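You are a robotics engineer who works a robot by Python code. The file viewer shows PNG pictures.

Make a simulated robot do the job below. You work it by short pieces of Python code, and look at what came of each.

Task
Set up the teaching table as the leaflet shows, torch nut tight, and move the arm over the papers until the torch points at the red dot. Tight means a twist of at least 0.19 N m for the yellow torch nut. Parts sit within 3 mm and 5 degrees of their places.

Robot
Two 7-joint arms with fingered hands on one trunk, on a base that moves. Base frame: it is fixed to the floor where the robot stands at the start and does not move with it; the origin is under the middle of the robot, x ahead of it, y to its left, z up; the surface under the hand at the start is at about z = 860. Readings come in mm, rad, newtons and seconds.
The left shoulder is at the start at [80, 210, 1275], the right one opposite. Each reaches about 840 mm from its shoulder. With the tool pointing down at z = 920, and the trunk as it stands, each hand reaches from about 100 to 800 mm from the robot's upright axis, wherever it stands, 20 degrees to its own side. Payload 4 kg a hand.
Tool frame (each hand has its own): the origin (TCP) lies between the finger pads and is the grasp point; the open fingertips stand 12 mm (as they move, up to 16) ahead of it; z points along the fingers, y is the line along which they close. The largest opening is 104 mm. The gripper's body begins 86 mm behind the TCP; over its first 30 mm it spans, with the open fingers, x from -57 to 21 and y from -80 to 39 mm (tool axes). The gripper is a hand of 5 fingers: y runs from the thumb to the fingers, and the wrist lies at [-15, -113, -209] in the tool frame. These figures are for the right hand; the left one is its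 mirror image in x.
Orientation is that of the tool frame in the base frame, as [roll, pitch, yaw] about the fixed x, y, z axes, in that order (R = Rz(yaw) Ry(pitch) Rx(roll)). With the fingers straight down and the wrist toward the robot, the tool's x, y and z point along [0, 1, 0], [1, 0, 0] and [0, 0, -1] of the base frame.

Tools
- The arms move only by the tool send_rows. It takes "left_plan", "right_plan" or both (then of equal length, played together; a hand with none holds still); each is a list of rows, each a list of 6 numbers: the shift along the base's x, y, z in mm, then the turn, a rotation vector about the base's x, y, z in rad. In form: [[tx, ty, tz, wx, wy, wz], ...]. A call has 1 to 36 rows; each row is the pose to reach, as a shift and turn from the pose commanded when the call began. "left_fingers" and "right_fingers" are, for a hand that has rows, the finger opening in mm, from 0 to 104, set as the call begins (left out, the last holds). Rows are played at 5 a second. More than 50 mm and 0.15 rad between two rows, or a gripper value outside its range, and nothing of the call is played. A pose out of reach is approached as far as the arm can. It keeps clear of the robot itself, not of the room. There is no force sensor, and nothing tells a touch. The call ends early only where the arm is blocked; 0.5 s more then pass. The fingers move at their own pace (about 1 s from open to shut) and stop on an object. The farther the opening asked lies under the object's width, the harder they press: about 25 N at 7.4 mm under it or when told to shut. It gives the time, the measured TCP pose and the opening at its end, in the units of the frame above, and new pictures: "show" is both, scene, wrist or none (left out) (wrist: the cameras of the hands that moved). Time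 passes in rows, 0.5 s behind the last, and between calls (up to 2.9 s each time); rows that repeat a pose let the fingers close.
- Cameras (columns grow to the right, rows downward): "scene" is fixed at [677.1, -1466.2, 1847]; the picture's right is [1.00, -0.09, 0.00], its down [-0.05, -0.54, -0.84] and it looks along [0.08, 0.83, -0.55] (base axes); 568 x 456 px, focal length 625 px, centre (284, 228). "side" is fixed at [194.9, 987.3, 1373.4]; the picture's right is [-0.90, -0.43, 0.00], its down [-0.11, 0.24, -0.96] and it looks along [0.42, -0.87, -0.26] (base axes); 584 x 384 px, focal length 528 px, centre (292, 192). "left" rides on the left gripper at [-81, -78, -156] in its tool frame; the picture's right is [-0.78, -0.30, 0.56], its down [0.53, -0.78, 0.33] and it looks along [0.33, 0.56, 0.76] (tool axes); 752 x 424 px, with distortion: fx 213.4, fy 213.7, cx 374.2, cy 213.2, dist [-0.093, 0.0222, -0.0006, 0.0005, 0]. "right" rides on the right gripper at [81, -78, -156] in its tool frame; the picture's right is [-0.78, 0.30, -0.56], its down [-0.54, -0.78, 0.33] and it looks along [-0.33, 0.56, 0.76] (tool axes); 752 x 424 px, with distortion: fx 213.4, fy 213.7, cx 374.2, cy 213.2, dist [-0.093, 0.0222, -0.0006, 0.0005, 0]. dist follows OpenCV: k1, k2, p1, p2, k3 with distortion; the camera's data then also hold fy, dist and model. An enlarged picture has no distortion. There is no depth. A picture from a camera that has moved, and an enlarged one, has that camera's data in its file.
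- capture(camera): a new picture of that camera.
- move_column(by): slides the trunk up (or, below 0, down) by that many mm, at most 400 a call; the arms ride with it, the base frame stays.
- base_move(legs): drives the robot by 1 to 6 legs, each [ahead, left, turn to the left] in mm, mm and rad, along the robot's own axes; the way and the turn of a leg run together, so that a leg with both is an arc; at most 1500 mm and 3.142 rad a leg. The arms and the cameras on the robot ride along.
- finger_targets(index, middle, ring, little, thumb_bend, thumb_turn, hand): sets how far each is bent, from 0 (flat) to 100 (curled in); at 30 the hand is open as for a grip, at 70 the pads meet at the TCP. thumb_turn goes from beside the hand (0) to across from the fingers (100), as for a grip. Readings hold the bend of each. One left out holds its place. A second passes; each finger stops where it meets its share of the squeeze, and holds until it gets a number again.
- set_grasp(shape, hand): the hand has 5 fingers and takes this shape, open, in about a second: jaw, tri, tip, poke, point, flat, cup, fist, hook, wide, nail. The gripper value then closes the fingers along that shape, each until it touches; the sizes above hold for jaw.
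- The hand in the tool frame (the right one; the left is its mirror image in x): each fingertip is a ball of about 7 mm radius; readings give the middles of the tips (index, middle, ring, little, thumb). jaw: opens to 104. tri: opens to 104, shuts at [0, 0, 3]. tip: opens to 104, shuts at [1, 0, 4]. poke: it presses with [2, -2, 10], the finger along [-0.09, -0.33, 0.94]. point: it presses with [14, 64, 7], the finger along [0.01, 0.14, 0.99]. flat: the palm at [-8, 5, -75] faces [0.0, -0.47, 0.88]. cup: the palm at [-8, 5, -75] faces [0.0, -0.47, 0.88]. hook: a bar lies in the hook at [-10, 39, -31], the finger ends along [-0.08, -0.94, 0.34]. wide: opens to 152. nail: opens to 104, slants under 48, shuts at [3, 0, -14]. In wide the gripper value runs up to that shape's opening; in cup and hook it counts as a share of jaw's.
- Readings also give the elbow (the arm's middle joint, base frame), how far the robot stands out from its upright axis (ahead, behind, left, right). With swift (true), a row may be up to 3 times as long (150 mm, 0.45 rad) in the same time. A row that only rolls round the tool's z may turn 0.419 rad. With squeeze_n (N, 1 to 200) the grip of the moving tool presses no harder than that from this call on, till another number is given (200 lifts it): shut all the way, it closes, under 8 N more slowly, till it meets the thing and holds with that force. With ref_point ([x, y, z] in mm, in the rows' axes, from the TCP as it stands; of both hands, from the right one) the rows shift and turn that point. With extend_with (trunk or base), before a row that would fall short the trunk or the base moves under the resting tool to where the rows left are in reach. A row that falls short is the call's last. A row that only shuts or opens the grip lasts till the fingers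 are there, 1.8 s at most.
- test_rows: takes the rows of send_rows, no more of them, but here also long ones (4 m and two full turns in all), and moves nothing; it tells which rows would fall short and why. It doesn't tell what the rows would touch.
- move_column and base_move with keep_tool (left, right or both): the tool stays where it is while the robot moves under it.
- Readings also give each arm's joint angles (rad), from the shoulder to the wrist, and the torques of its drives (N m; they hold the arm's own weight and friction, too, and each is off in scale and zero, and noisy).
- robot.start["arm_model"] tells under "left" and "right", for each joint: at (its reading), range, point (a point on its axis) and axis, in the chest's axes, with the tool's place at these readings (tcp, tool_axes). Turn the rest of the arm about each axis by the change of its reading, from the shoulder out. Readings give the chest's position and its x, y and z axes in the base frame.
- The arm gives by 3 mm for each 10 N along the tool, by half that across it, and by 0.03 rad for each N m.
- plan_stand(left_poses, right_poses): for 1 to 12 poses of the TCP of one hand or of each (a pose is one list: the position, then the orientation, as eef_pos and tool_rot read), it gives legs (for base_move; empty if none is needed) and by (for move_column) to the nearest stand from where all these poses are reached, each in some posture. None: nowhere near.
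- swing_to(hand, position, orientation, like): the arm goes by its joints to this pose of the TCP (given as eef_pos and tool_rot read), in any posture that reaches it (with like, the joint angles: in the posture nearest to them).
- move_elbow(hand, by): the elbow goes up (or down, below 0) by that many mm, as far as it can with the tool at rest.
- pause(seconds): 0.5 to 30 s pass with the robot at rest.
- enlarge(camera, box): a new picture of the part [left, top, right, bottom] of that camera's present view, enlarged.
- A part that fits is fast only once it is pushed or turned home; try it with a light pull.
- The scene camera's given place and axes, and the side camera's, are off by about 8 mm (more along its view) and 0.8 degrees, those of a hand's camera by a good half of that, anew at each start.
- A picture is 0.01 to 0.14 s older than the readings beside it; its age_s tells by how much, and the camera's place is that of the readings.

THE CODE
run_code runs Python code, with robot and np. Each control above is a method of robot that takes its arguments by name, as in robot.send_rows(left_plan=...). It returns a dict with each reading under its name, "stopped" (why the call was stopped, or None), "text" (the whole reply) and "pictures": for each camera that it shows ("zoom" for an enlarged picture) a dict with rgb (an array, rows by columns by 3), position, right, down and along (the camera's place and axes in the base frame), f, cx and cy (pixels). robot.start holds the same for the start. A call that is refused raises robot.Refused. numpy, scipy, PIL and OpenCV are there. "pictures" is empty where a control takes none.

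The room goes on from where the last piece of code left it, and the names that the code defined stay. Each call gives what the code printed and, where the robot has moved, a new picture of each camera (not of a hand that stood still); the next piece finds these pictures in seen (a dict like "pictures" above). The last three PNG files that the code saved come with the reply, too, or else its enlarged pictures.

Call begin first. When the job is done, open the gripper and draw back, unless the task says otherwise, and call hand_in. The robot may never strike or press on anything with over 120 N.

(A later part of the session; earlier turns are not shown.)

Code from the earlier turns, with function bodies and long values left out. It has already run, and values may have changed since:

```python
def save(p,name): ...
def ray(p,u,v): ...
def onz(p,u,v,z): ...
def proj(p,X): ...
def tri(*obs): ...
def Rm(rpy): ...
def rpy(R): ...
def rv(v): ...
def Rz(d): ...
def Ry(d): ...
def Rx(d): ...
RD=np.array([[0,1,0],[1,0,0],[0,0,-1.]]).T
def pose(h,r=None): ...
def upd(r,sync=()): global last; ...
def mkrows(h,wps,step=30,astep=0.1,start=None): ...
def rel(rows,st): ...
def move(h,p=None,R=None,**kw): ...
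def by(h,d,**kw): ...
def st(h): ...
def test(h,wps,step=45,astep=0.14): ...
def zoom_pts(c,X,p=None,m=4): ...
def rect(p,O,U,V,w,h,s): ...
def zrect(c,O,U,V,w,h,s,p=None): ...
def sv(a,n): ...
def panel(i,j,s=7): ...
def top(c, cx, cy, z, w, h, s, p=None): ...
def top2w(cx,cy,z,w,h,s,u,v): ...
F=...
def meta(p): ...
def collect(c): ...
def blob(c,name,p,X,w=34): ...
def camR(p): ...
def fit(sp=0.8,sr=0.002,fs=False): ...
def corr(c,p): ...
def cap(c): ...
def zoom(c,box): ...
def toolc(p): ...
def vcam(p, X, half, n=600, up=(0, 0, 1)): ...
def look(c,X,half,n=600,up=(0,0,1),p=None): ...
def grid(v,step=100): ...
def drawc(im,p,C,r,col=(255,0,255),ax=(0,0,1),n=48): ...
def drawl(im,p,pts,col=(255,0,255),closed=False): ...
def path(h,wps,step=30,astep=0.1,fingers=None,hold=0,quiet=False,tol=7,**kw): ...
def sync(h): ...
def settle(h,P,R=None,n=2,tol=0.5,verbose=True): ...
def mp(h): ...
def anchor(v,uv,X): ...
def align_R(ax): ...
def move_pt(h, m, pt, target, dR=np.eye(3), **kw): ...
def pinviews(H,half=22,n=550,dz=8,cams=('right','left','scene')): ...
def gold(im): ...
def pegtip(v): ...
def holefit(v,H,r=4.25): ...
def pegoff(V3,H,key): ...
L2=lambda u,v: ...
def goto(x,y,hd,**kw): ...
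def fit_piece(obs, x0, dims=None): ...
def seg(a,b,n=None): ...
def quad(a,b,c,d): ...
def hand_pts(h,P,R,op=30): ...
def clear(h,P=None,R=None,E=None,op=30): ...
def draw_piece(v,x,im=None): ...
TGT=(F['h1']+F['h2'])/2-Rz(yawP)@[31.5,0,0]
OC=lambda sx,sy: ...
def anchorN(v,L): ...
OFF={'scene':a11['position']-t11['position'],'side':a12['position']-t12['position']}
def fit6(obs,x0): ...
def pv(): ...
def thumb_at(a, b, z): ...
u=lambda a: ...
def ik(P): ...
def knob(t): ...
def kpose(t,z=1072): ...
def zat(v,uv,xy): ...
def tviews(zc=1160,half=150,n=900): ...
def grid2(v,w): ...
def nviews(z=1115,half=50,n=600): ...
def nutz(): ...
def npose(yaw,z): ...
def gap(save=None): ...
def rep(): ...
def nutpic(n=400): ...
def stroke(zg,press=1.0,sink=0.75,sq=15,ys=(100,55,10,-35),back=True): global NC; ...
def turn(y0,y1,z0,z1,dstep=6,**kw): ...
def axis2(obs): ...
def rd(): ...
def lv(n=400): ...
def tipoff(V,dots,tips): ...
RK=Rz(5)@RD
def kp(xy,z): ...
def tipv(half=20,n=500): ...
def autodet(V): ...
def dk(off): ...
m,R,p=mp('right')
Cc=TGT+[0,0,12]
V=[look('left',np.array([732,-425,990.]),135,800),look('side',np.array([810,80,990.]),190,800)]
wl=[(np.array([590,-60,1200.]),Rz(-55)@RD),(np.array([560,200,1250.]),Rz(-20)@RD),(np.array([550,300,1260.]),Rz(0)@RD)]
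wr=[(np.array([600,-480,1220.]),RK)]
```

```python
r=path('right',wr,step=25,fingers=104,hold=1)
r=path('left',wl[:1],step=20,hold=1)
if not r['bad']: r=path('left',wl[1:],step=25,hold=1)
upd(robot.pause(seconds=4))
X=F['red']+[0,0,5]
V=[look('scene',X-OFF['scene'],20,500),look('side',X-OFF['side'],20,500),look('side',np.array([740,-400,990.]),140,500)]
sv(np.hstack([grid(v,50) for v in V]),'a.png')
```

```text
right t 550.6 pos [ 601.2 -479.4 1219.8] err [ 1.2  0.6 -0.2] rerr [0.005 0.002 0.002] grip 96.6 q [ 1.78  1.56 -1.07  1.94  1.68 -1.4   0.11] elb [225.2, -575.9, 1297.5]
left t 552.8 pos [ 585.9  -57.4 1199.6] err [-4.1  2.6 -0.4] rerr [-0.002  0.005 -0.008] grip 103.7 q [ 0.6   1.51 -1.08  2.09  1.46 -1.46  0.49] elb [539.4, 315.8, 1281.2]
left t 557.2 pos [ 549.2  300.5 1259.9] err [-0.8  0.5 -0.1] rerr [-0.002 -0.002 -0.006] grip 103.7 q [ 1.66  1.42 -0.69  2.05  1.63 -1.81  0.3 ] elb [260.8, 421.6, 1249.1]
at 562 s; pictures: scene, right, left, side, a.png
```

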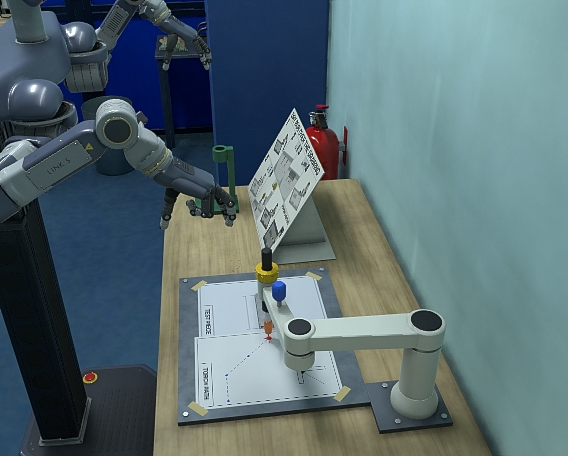

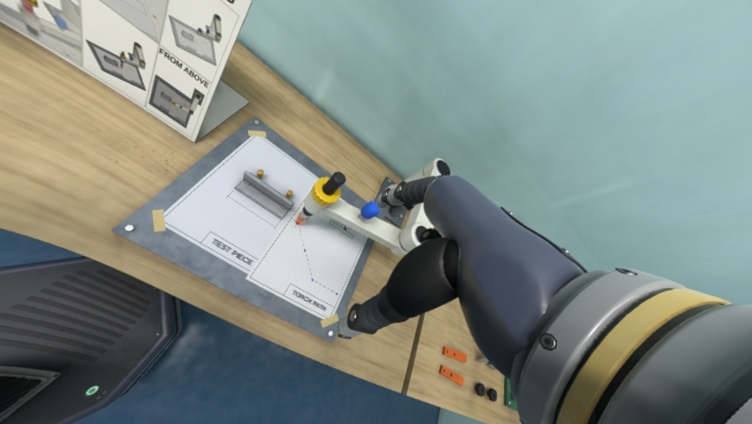

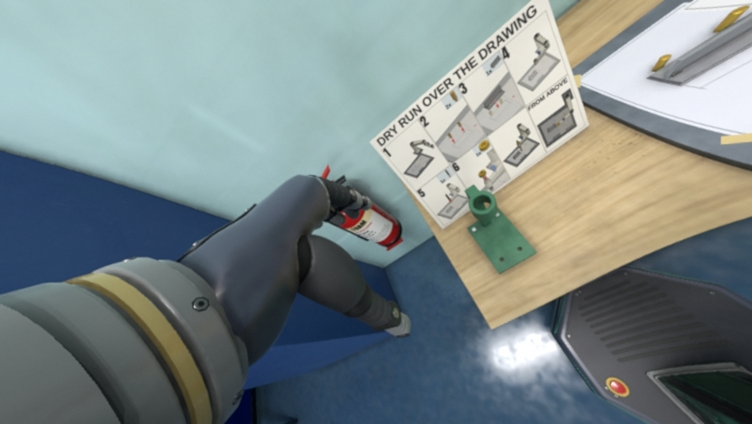

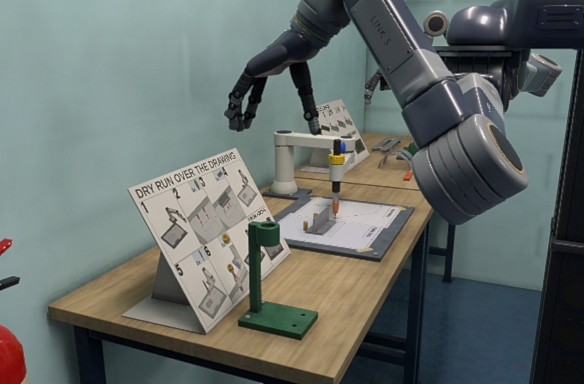

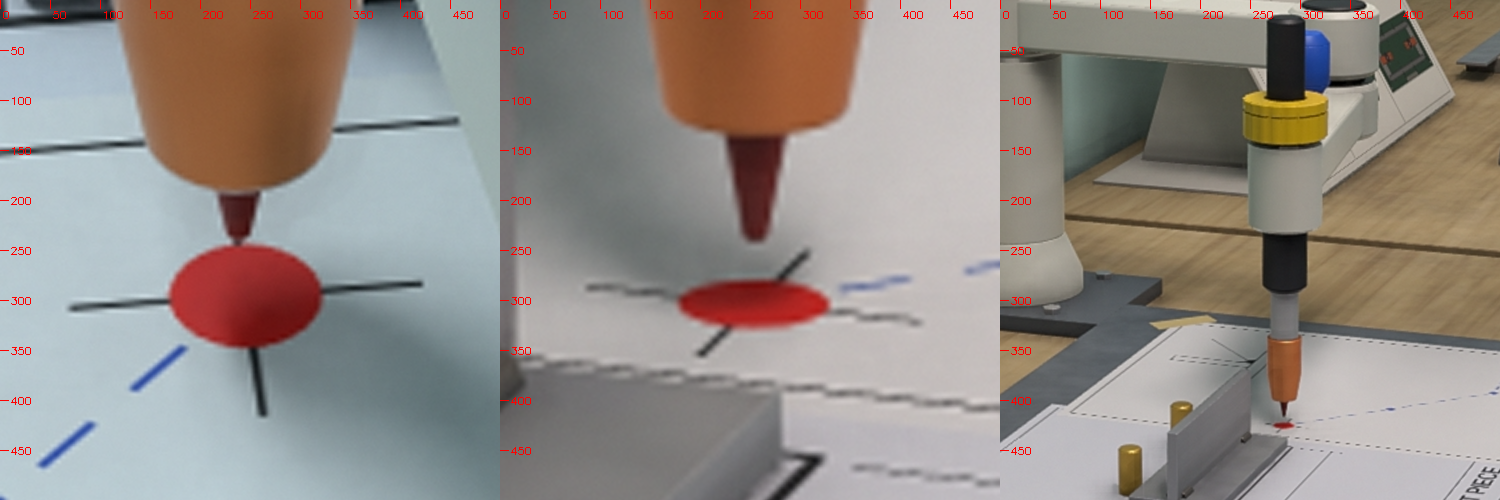

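Request:
hand_in()

```text
Handed in.
```

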